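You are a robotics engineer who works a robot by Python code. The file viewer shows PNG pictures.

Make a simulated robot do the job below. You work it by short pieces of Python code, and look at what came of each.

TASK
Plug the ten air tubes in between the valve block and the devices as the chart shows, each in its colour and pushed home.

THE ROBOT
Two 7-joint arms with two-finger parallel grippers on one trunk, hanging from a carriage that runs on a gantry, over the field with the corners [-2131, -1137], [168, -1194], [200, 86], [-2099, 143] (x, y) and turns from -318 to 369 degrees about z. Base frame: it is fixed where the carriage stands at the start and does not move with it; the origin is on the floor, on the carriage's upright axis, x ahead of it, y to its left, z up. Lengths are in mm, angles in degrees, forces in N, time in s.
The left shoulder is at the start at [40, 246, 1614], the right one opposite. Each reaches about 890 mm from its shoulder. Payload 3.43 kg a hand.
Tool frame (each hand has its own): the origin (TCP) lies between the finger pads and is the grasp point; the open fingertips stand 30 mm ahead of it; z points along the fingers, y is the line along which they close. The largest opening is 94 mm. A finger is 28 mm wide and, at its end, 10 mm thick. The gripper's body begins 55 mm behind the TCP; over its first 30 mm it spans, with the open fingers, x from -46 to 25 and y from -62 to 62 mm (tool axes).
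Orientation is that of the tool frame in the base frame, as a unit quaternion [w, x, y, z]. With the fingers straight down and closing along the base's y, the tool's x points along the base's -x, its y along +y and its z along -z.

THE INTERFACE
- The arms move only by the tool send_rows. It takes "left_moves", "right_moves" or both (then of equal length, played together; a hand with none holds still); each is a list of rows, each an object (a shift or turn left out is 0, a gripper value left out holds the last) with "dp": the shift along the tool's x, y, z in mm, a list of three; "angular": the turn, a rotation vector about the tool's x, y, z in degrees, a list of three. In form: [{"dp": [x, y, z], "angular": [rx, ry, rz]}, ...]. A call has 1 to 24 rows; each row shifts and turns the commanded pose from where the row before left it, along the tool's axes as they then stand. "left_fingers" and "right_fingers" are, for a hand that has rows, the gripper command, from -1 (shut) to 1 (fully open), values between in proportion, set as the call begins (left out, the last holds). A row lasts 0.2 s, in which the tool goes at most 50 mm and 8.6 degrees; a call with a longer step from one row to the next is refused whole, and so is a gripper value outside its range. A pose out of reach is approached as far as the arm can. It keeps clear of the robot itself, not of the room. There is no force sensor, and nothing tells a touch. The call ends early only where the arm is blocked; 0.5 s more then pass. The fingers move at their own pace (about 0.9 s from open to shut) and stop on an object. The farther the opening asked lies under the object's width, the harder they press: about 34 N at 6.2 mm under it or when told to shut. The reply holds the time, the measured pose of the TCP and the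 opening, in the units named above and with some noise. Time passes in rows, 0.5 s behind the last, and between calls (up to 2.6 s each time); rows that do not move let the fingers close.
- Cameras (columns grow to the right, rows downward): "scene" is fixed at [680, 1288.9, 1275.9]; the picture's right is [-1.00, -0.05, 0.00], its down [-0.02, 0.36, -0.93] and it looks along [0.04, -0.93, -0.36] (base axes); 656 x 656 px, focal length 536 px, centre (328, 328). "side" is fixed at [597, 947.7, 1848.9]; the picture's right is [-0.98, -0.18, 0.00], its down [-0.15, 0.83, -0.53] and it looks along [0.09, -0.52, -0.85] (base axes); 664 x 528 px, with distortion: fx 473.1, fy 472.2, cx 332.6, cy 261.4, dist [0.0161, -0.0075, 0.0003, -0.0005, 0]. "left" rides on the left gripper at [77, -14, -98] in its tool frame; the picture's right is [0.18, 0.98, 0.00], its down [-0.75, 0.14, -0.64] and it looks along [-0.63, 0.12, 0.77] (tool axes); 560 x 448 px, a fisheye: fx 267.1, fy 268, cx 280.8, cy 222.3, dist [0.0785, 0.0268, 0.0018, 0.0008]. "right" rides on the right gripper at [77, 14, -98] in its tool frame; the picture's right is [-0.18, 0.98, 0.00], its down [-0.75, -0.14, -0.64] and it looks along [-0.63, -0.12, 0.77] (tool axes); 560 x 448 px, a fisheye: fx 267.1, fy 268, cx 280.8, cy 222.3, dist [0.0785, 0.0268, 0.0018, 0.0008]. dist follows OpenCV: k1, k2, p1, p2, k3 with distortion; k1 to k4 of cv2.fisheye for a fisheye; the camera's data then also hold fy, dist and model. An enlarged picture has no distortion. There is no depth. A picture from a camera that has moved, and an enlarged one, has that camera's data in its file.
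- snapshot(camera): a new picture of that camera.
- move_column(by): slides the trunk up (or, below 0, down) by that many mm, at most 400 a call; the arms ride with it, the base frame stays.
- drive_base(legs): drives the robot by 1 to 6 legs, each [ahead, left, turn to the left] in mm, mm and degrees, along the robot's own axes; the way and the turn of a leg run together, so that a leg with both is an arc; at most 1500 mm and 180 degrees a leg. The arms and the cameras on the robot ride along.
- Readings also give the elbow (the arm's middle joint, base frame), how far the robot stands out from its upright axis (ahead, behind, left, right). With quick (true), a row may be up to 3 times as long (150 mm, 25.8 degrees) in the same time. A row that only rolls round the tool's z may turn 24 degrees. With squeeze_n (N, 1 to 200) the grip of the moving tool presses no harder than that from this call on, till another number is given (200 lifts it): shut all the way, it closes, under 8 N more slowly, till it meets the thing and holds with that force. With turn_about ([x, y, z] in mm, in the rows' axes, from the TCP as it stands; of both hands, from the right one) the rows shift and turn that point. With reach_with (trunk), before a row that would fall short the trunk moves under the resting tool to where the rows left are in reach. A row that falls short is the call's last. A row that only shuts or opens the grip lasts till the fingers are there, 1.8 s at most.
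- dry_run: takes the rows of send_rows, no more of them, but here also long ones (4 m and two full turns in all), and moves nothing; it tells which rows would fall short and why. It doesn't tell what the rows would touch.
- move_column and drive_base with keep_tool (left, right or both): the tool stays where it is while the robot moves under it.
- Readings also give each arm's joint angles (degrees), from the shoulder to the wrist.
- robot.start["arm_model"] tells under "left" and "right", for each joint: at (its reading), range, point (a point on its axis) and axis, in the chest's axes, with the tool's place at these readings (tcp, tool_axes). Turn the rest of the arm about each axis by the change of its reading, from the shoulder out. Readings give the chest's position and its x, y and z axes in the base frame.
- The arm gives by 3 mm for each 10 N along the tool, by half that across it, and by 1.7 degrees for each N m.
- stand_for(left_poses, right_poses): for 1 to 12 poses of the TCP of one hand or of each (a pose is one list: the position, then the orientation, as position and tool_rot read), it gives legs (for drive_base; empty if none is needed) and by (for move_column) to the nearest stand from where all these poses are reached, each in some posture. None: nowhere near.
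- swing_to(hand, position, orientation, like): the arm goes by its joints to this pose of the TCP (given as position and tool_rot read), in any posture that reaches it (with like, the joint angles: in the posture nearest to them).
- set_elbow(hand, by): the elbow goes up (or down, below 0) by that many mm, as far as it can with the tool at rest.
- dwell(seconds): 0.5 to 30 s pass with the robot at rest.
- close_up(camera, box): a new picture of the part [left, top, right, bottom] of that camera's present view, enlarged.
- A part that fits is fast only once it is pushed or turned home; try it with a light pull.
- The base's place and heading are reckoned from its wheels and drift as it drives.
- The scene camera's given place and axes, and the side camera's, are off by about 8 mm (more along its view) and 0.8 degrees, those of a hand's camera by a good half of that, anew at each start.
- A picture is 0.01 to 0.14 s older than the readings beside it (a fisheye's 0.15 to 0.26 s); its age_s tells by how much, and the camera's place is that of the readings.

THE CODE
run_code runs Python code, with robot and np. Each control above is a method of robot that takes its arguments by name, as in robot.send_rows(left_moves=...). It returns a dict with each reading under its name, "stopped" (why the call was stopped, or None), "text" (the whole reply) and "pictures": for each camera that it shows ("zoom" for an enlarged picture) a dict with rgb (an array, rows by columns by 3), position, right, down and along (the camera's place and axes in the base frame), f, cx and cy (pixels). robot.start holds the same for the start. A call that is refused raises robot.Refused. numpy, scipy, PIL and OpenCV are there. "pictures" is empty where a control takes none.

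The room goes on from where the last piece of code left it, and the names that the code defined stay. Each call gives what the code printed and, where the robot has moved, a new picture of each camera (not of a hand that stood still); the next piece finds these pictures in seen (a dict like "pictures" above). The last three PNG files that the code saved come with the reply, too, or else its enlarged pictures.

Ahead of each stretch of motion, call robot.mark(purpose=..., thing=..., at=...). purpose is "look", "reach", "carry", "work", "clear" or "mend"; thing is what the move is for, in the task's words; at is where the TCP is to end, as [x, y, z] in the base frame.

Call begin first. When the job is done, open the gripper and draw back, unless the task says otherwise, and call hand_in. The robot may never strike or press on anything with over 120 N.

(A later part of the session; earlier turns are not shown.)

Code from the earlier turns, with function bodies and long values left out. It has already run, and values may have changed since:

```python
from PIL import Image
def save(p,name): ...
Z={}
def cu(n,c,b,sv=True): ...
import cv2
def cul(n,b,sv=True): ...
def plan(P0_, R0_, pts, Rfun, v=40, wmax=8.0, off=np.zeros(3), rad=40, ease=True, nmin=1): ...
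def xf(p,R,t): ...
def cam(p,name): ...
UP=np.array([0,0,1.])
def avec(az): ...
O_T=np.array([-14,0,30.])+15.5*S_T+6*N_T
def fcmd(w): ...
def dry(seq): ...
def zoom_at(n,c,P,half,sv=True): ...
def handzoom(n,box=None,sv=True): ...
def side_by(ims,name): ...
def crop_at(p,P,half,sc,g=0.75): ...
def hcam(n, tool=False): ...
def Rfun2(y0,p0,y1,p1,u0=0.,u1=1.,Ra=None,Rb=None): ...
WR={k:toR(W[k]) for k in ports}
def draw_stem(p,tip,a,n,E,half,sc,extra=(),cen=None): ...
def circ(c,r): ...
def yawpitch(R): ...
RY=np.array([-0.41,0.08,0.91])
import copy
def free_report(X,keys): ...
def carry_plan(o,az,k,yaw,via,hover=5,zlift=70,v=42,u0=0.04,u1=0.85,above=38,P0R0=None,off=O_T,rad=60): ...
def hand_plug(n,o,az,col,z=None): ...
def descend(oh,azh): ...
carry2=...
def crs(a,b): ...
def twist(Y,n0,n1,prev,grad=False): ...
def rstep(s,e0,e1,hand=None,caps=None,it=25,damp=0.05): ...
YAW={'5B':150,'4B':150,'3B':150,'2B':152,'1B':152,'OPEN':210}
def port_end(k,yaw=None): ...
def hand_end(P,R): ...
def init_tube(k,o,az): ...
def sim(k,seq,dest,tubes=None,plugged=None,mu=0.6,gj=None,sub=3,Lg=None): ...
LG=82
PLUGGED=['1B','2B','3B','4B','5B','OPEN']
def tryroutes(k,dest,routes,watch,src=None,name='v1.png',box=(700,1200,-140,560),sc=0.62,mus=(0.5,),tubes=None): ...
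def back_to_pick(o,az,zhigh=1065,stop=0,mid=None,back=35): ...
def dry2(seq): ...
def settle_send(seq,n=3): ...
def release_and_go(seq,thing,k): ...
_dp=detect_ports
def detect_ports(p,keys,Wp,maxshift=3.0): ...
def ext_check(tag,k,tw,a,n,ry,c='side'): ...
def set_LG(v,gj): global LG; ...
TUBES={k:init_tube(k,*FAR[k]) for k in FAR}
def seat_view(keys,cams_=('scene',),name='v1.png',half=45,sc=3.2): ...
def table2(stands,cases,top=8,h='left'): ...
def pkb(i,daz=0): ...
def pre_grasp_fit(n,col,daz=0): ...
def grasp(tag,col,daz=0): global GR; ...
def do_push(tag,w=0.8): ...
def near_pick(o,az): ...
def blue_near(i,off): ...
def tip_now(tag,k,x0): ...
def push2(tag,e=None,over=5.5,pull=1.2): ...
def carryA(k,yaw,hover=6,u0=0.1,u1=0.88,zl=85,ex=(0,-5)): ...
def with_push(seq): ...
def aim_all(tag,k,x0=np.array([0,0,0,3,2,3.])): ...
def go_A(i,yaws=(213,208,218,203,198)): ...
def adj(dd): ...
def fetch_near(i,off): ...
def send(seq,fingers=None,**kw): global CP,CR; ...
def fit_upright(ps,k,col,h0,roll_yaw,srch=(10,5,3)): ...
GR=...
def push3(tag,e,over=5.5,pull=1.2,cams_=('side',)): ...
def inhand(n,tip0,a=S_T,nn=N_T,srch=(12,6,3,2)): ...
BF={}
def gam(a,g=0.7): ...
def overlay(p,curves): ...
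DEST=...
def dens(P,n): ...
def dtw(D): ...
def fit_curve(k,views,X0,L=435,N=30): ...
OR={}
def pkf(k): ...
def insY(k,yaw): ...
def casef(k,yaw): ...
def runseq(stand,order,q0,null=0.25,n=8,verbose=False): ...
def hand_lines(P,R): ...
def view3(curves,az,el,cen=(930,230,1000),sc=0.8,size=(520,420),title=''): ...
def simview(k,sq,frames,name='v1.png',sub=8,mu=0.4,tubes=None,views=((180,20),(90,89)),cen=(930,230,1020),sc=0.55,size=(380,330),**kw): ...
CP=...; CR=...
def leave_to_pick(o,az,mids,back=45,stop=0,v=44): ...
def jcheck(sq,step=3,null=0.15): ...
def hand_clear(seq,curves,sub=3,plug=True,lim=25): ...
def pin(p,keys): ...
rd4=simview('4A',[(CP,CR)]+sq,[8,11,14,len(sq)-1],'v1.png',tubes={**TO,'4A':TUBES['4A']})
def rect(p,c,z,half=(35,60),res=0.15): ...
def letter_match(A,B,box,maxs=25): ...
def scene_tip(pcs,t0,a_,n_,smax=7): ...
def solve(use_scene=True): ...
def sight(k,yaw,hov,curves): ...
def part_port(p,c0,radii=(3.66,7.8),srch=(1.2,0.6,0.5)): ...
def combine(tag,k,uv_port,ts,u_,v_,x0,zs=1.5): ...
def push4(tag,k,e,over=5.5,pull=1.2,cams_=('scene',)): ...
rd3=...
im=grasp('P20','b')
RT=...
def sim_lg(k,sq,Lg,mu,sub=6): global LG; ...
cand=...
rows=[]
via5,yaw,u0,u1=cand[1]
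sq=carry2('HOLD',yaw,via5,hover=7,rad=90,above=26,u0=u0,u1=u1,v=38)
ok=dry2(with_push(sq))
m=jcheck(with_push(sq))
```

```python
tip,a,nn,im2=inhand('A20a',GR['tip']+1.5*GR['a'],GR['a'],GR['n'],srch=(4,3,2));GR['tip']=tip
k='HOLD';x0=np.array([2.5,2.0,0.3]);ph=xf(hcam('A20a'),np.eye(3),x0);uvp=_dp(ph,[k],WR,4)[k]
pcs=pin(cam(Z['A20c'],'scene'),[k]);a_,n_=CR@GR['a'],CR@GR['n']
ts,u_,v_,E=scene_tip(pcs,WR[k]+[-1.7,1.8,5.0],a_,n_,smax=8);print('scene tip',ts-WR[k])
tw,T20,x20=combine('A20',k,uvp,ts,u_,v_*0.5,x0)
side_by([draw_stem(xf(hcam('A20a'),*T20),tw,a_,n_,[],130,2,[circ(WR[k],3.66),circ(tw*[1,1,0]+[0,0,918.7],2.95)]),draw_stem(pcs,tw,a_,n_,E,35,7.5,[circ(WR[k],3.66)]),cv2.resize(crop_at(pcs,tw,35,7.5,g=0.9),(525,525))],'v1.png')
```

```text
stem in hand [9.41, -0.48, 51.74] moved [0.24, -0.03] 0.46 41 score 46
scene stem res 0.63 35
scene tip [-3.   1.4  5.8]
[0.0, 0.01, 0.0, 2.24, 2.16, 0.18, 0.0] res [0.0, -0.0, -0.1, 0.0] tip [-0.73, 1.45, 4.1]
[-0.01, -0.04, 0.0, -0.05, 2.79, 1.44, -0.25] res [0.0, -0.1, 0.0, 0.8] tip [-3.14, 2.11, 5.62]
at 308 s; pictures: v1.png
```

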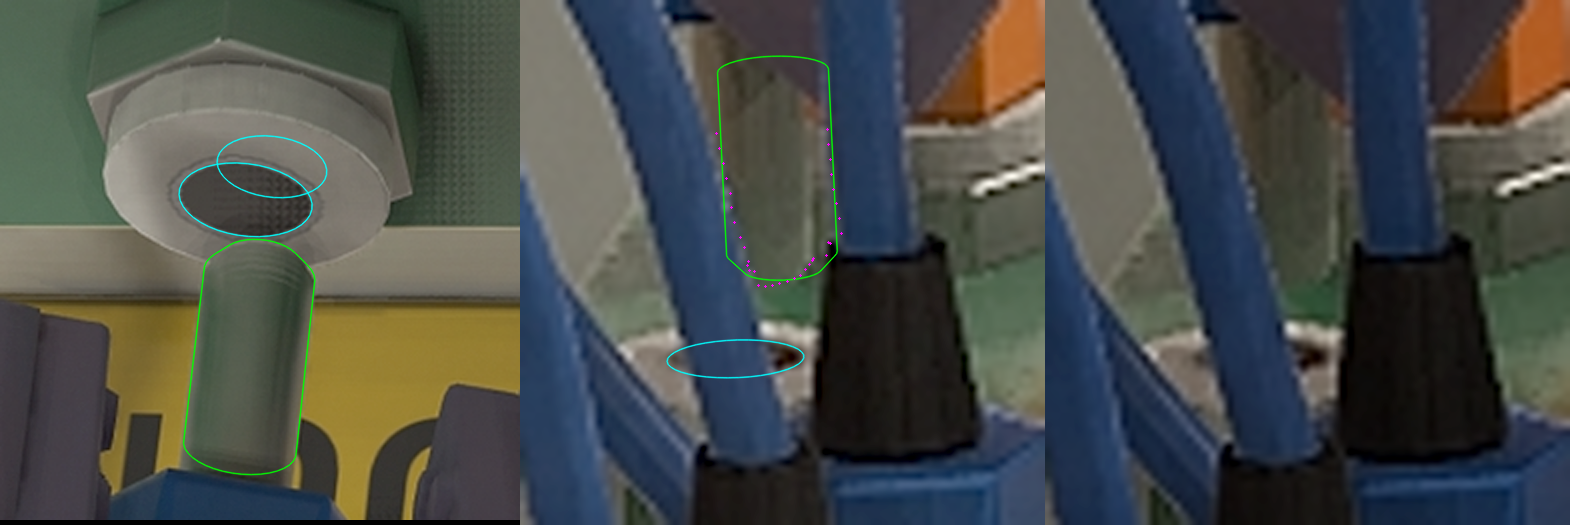

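```python
t2=tw+1.35*(CR@RY);print(t2-WR[k])
pc2=pin(zoom_at('A20c2','scene',WR[k]+[0,0,8],55,False),[k]);pav=dict(pcs)
side_by([draw_stem(pcs,t2,a_,n_,[],28,10,[circ(WR[k],3.66)]),draw_stem(pc2,t2,a_,n_,[],28,10,[circ(WR[k],3.66)]),crop_at(pc2,t2,28,10,g=0.7)],'v1.png')
```

```text
[-2.   1.8  4.9]
at 308 s; pictures: v1.png
```

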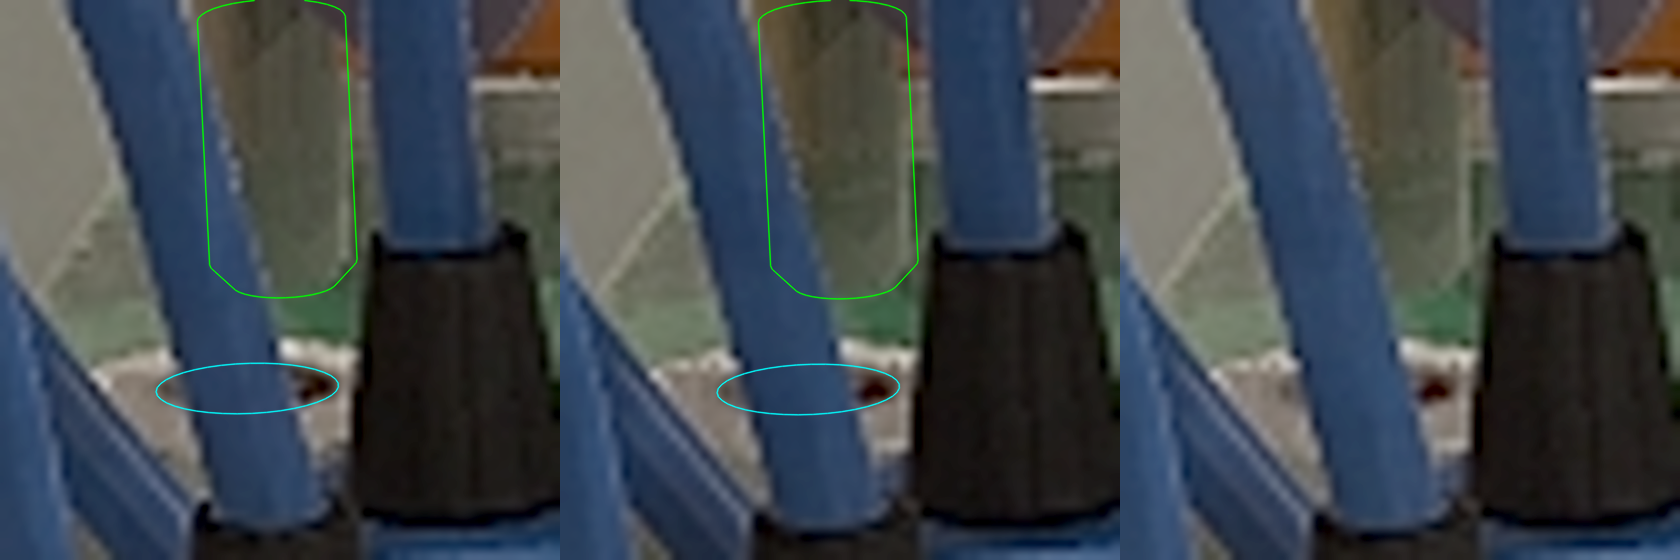

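```python
e=np.array([-1.8,1.75,4.8]);P1=CP-[e[0],e[1],0];h=e[2];k='HOLD'
seq1=[(P1-[0,0,z],CR) for z in((h-2.5)*0.6,h-1.5,h+1.5,h+4.5,h+4.5,h+4.5)]
robot.mark(purpose='work',thing='push the plug home in HOLD',at=(P1-[0,0,h+16.3]).tolist())
r=send(seq1);handzoom('S20m',sv=False);seat_view(['HOLD'],('scene',),'v2.png',half=52,sc=5);side_by([Z['S20m']['rgb'],np.array(Image.open('v2.png'))],'v2.png')
```

```text
t 309.5 stopped None pos [867.1, 63.4, 961.2] q [0.295, 0.164, 0.94, -0.054] w 14.6 J [25.0, 99.3, -68.6, 116.7, -22.7, -37.5, 135.7] chest [193.8, 81.5, 1354.0]
   err [0.2 0.7 0.1] [-0.22, 0.19, 0.12]
at 310 s; pictures: scene, left, side, v2.png
```

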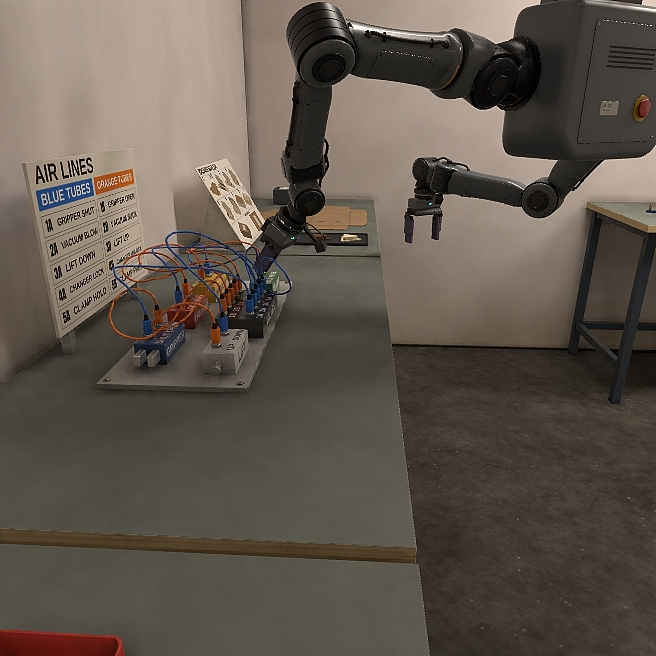

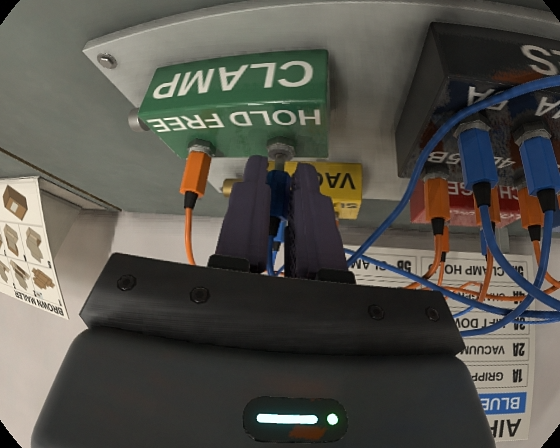

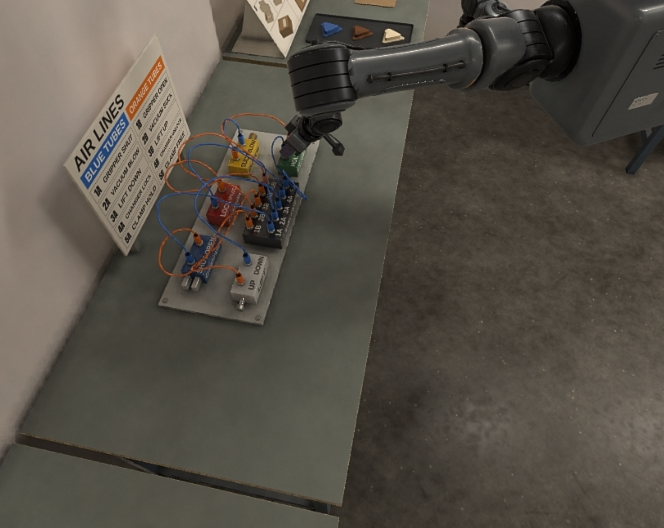

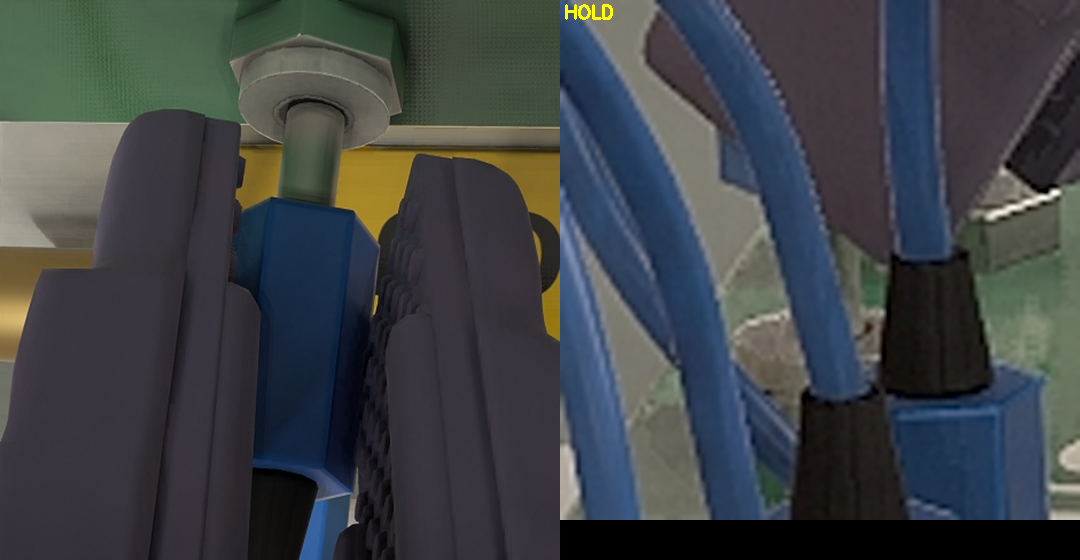

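```python
h2=h+0.8
seq2=[(P1-[0,0,z],CR) for z in(h2+9,h2+14,h2+18,h2+16.3+5.5,h2+16.3+5.5)]+[(P1-[0,0,h2+16.3-1.6],CR)]*3
if dry(seq2):
    r=send(seq2);handzoom('S20a',sv=False);seat_view(['HOLD'],('side',),'v2.png',half=52,sc=5);side_by([gam(Z['S20a']['rgb']),np.array(Image.open('v2.png'))],'v2.png')
    YAW['HOLD']=yawpitch(CR)[0];PLUGGED.append('HOLD')
```

```text
8 every row is in reach
t 311.2 stopped None pos [868.1, 64.1, 949.1] q [0.297, 0.164, 0.939, -0.053] w 14.6 J [24.2, 97.7, -69.3, 115.3, -21.0, -38.0, 134.5] chest [193.7, 81.5, 1353.8]
   err [ 1.2  1.4 -1. ] [-0.16, -0.08, 0.15]
at 311 s; pictures: scene, left, side, v2.png
```

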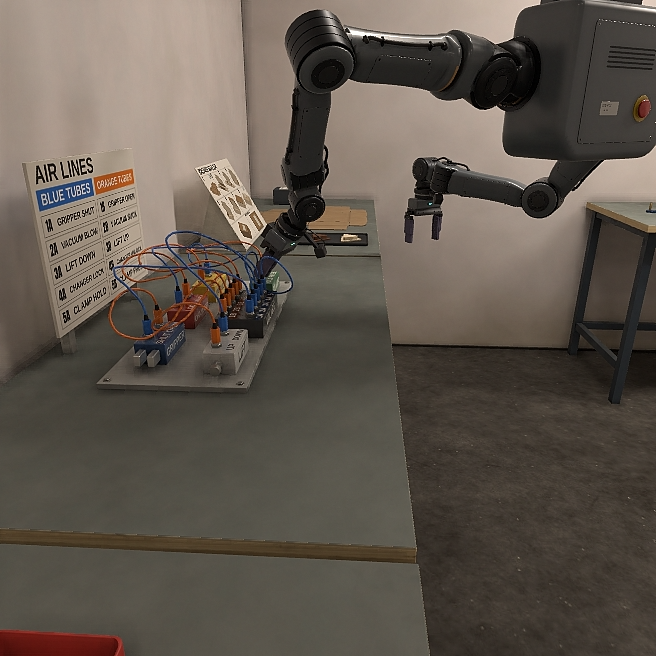

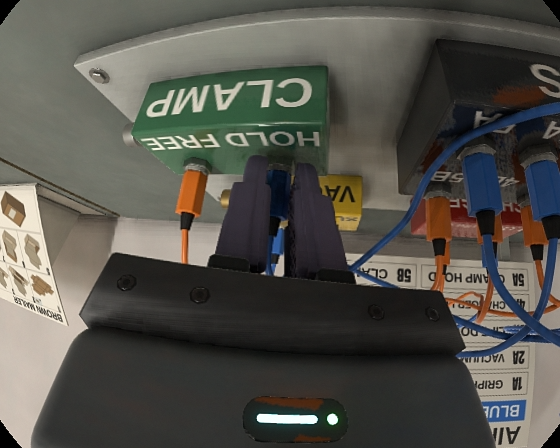

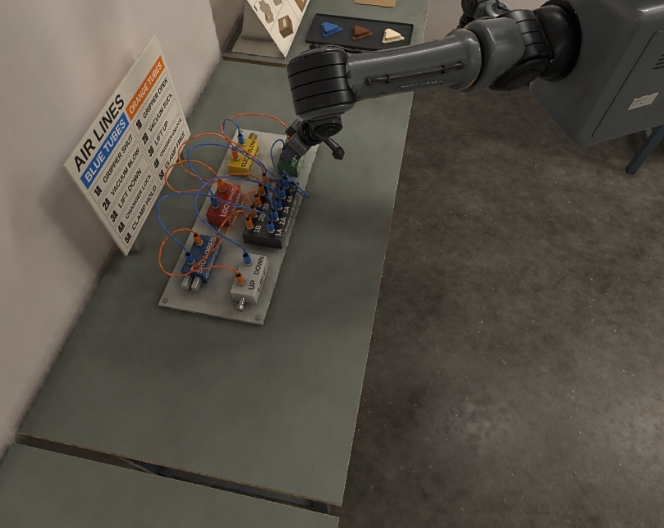

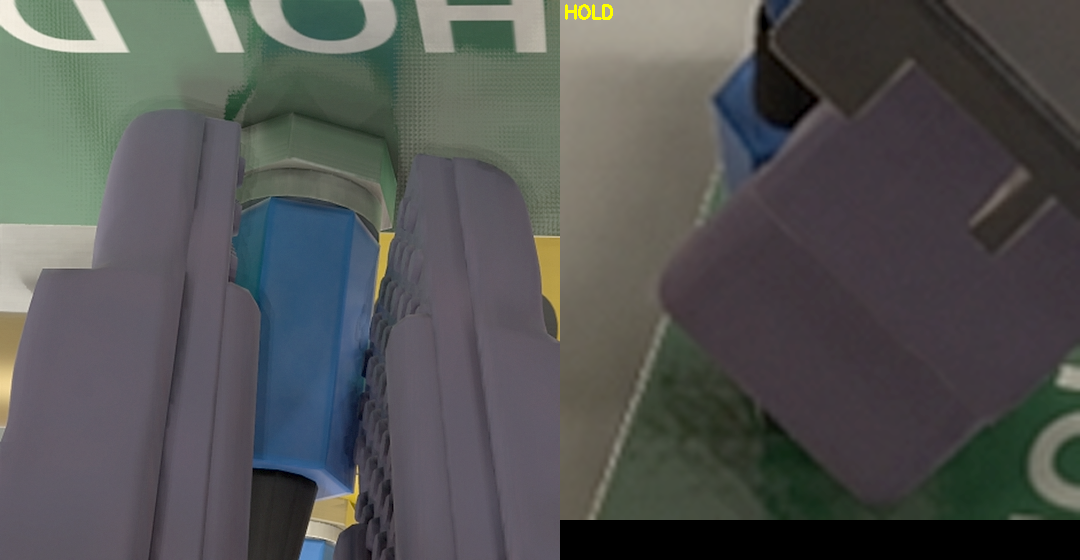

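```python
y0,p0=yawpitch(CR);O0=CP+CR@O_T;Ob=O0-CR[:,2]*60
sq=plan(CP,CR,[Ob,np.array([800,50,1120.])],Rfun2(y0,p0,150,-8,0.3,1,Ra=CR),off=O_T,v=38,rad=50);ok=dry2(sq);m=jcheck(sq);print([np.round(P+R@O_T).astype(int).tolist() for P,R in sq])
if ok and m>4:
    robot.mark(purpose='clear',thing='plug in HOLD',at=sq[-1][0].tolist())
    r=send([(CP,CR)],fcmd(25));r=send(sq[:3]);r=send(sq[3:]+[sq[-1]]*2,1.0)
    cu('c1','side',[140,90,350,330],False);cu('c2','scene',[95,200,305,410],False);side_by([gam(Z['c1']['rgb']),gam(Z['c2']['rgb'])],'v3.png')
```

```text
7 every row is in reach
[([30, 100, -73, 119, -24, -39, 136], 25), ([48, 108, -65, 130, -57, -22, 148], 14), ([16, 120, -25, 126, -63, 12, 151], 18), ([16, 120, -25, 126, -63, 12, 151], 18)] min 14
[[878, 59, 933], [859, 64, 965], [844, 63, 999], [832, 60, 1033], [819, 56, 1068], [806, 52, 1102], [800, 50, 1120]]
t 312.3 stopped None pos [868.7, 63.7, 949.4] q [0.297, 0.164, 0.939, -0.053] w 24.5 J [24.3, 97.8, -69.1, 115.3, -21.3, -37.9, 134.7] chest [193.9, 81.6, 1354.0]
   err [ 1.8  1.  -0.7] [-0.16, -0.08, 0.15]
t 313.5 stopped None pos [826.6, 70.6, 1033.0] q [0.258, 0.182, 0.948, -0.049] w 24.5 J [28.7, 109.6, -62.2, 129.2, -38.0, -31.5, 146.1] chest [193.7, 81.7, 1354.0]
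   err [0.8 0.2 0.4] [0.07, 0.01, -0.04]
t 314.9 stopped None pos [794.5, 50.7, 1157.1] q [0.066, 0.257, 0.964, -0.019] w 93.9 J [24.3, 112.2, -26.4, 125.5, -73.3, 9.4, 149.1] chest [194.4, 81.6, 1354.0]
   err [-0.6 -2.1 -1.7] [-0.07, 0.19, 0.13]
at 315 s; pictures: scene, left, side, v3.png
```

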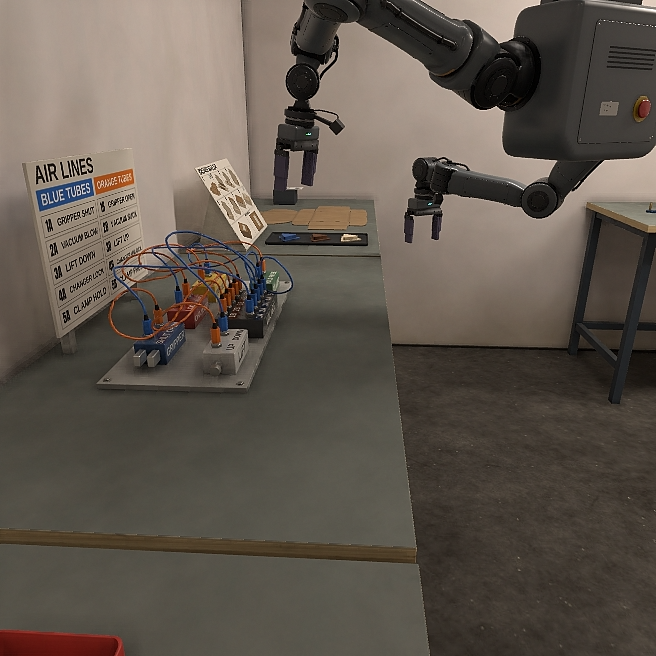

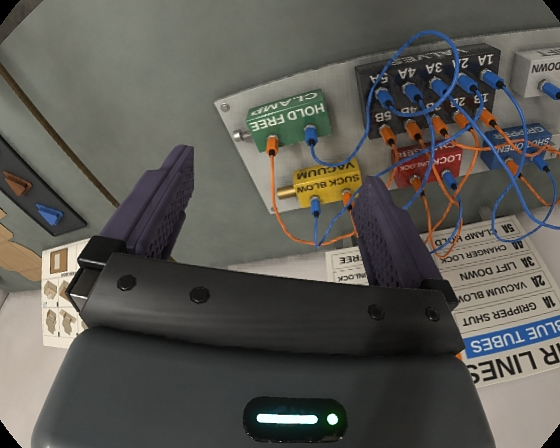

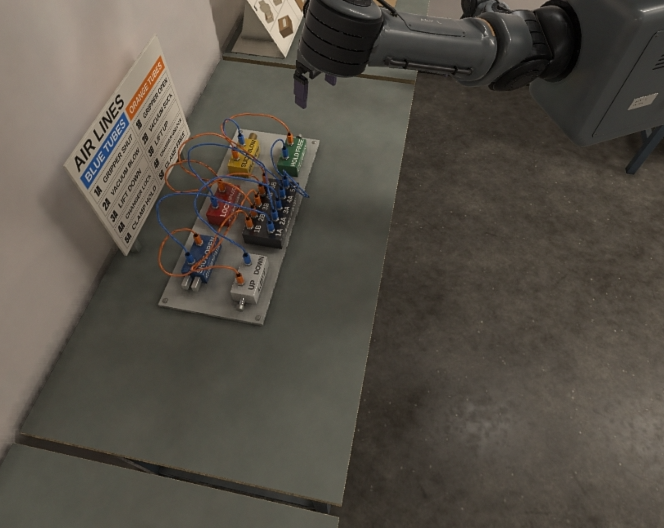

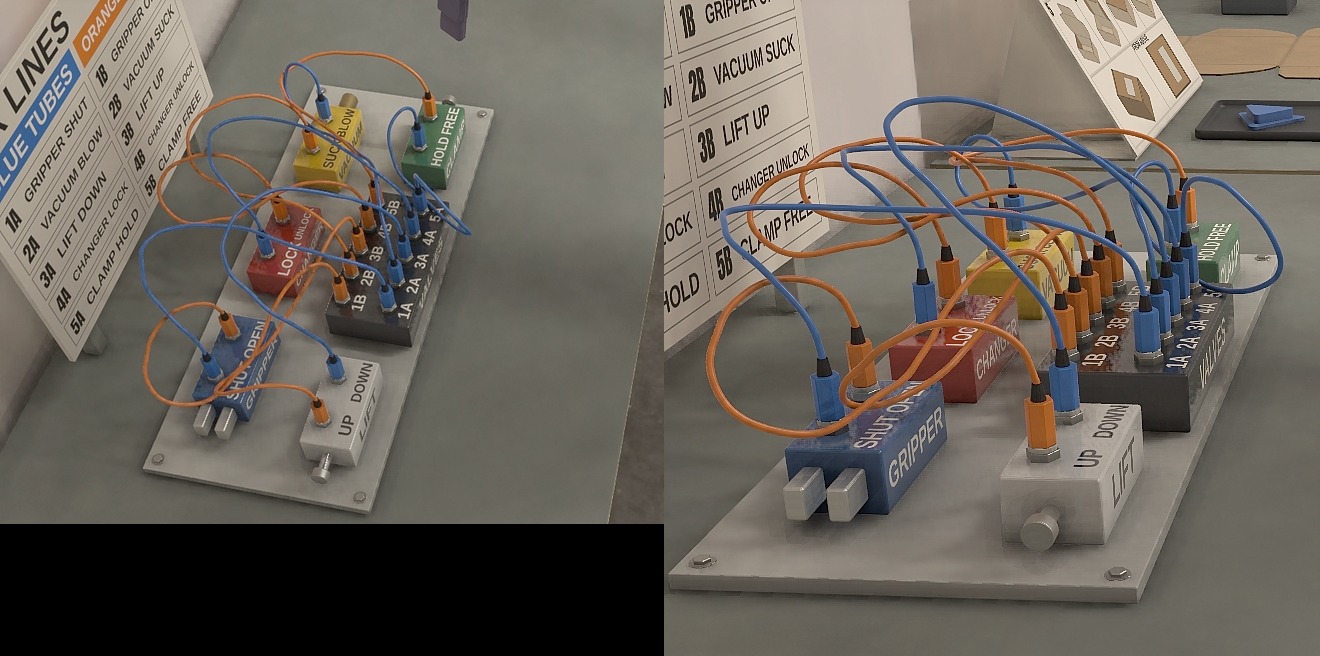

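```python
def grid(keys,name):
    rows=[]
    for c in('scene','side'):
        ims=[]
        for k in keys:
            p=zoom_at('sv',c,WR[k]+[0,0,10],55,False);hf=62 if c=='scene' else 48
            im=draw_stem(p,WR[k]+[0,0,500],-UP,avec(0),[],hf,180/(2*hf),[],cen=WR[k]+[0,0,12]);im=cv2.resize(im,(180,180));cv2.putText(im,k,(4,16),0,0.55,(255,255,0),2);ims.append(im)
        rows.append(np.hstack(ims))
    return np.vstack(rows)
g1=grid(['1A','2A','3A','4A','5A','1B','2B','3B','4B','5B'],'');g2=grid(['SHUT','BLOW','DOWN','LOCK','HOLD','OPEN','SUCK','UP','UNLOCK','FREE'],'')
Image.fromarray(np.vstack([g1,g2])).save('v1.png')
cu('ch','scene',[10,140,170,340],False);cul('hf',[340,20,560,220],False);cul('hg',[230,90,380,230],False)
side_by([gam(Z['hf']['rgb'][::-1,::-1]),gam(Z['hg']['rgb'][::-1,::-1])],'v2.png');save(Z['ch'],'v3.png')
```

```text
at 315 s; pictures: v1.png, v2.png, v3.png
```

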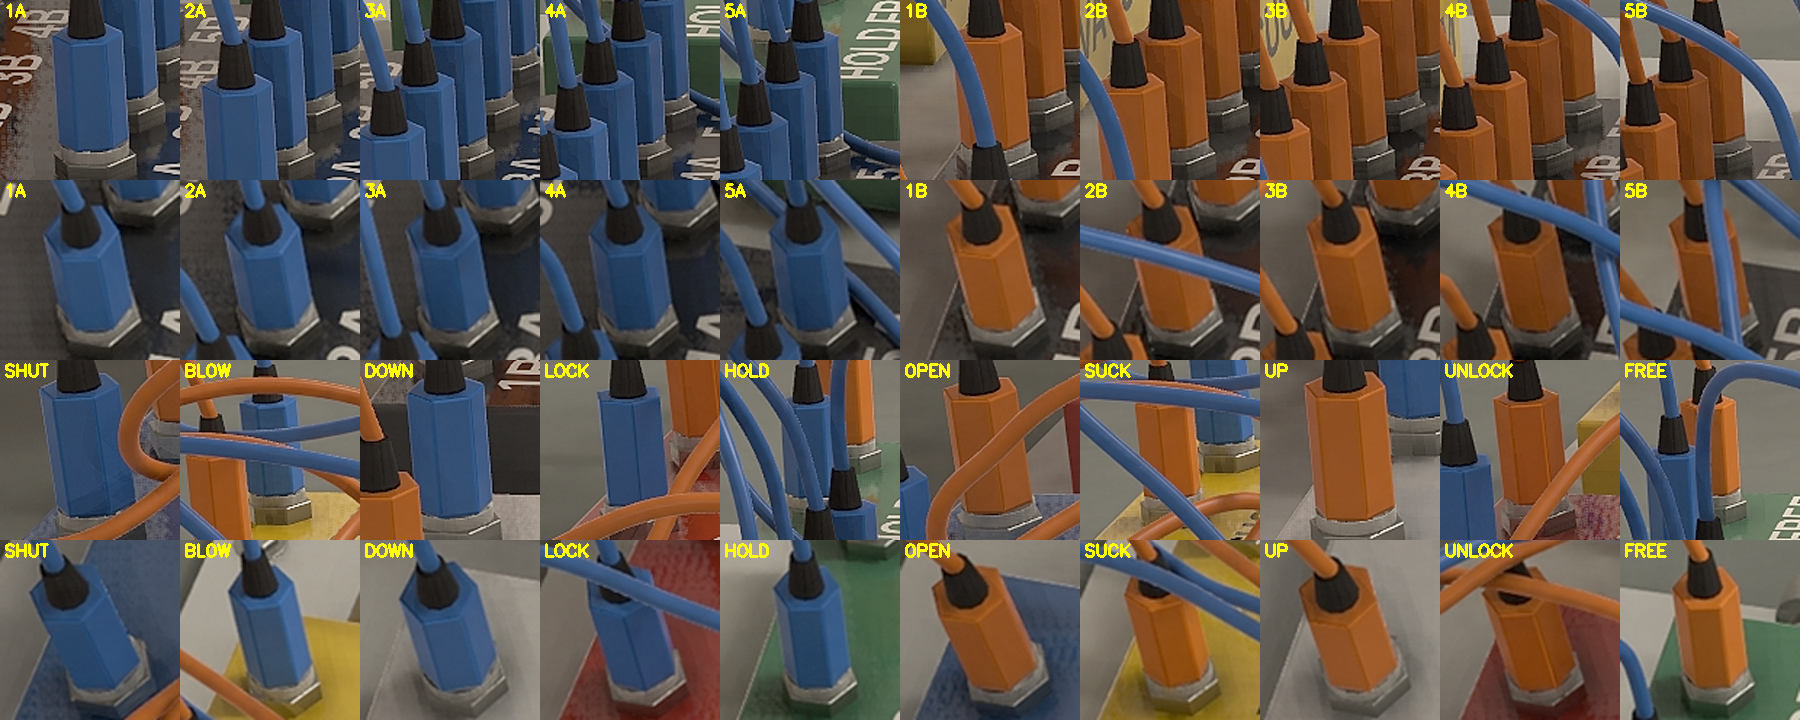

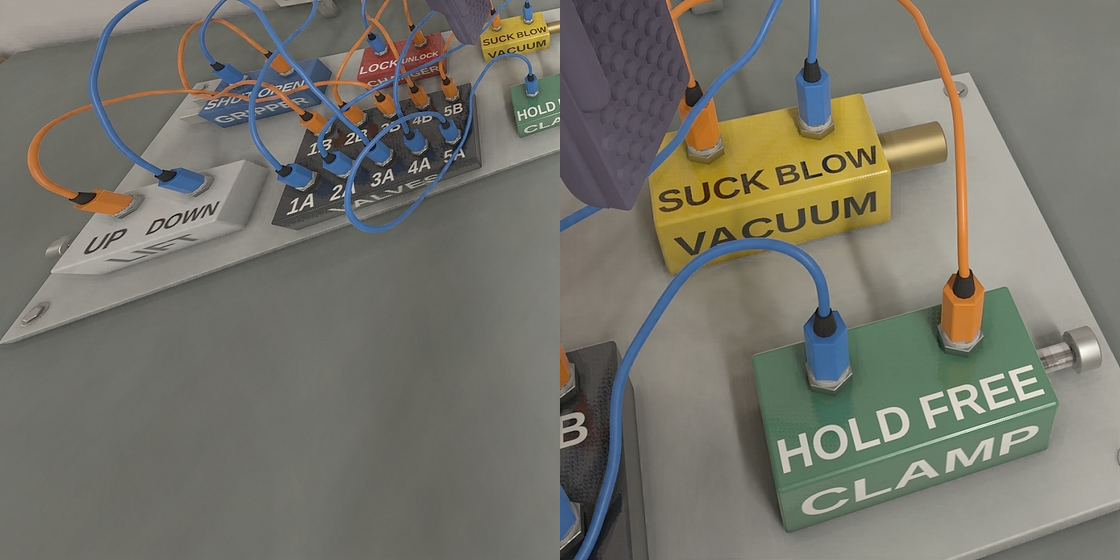

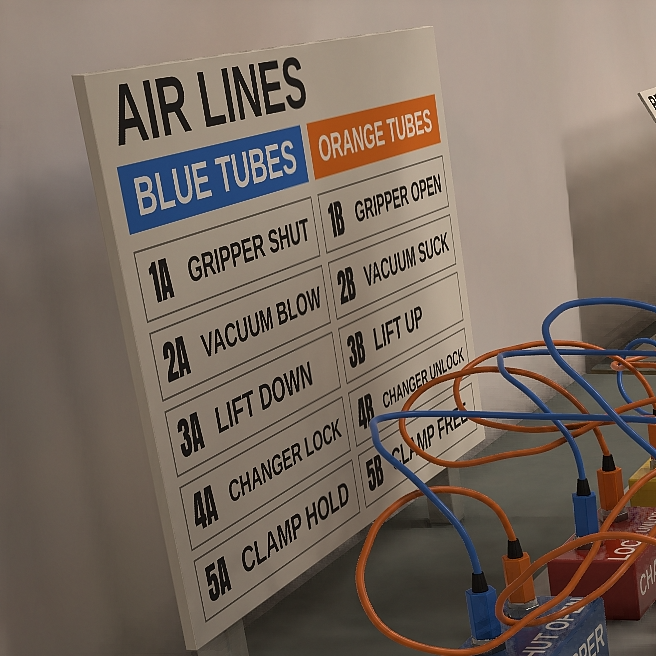

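Request:
hand_in()

```text
Handed in.
```

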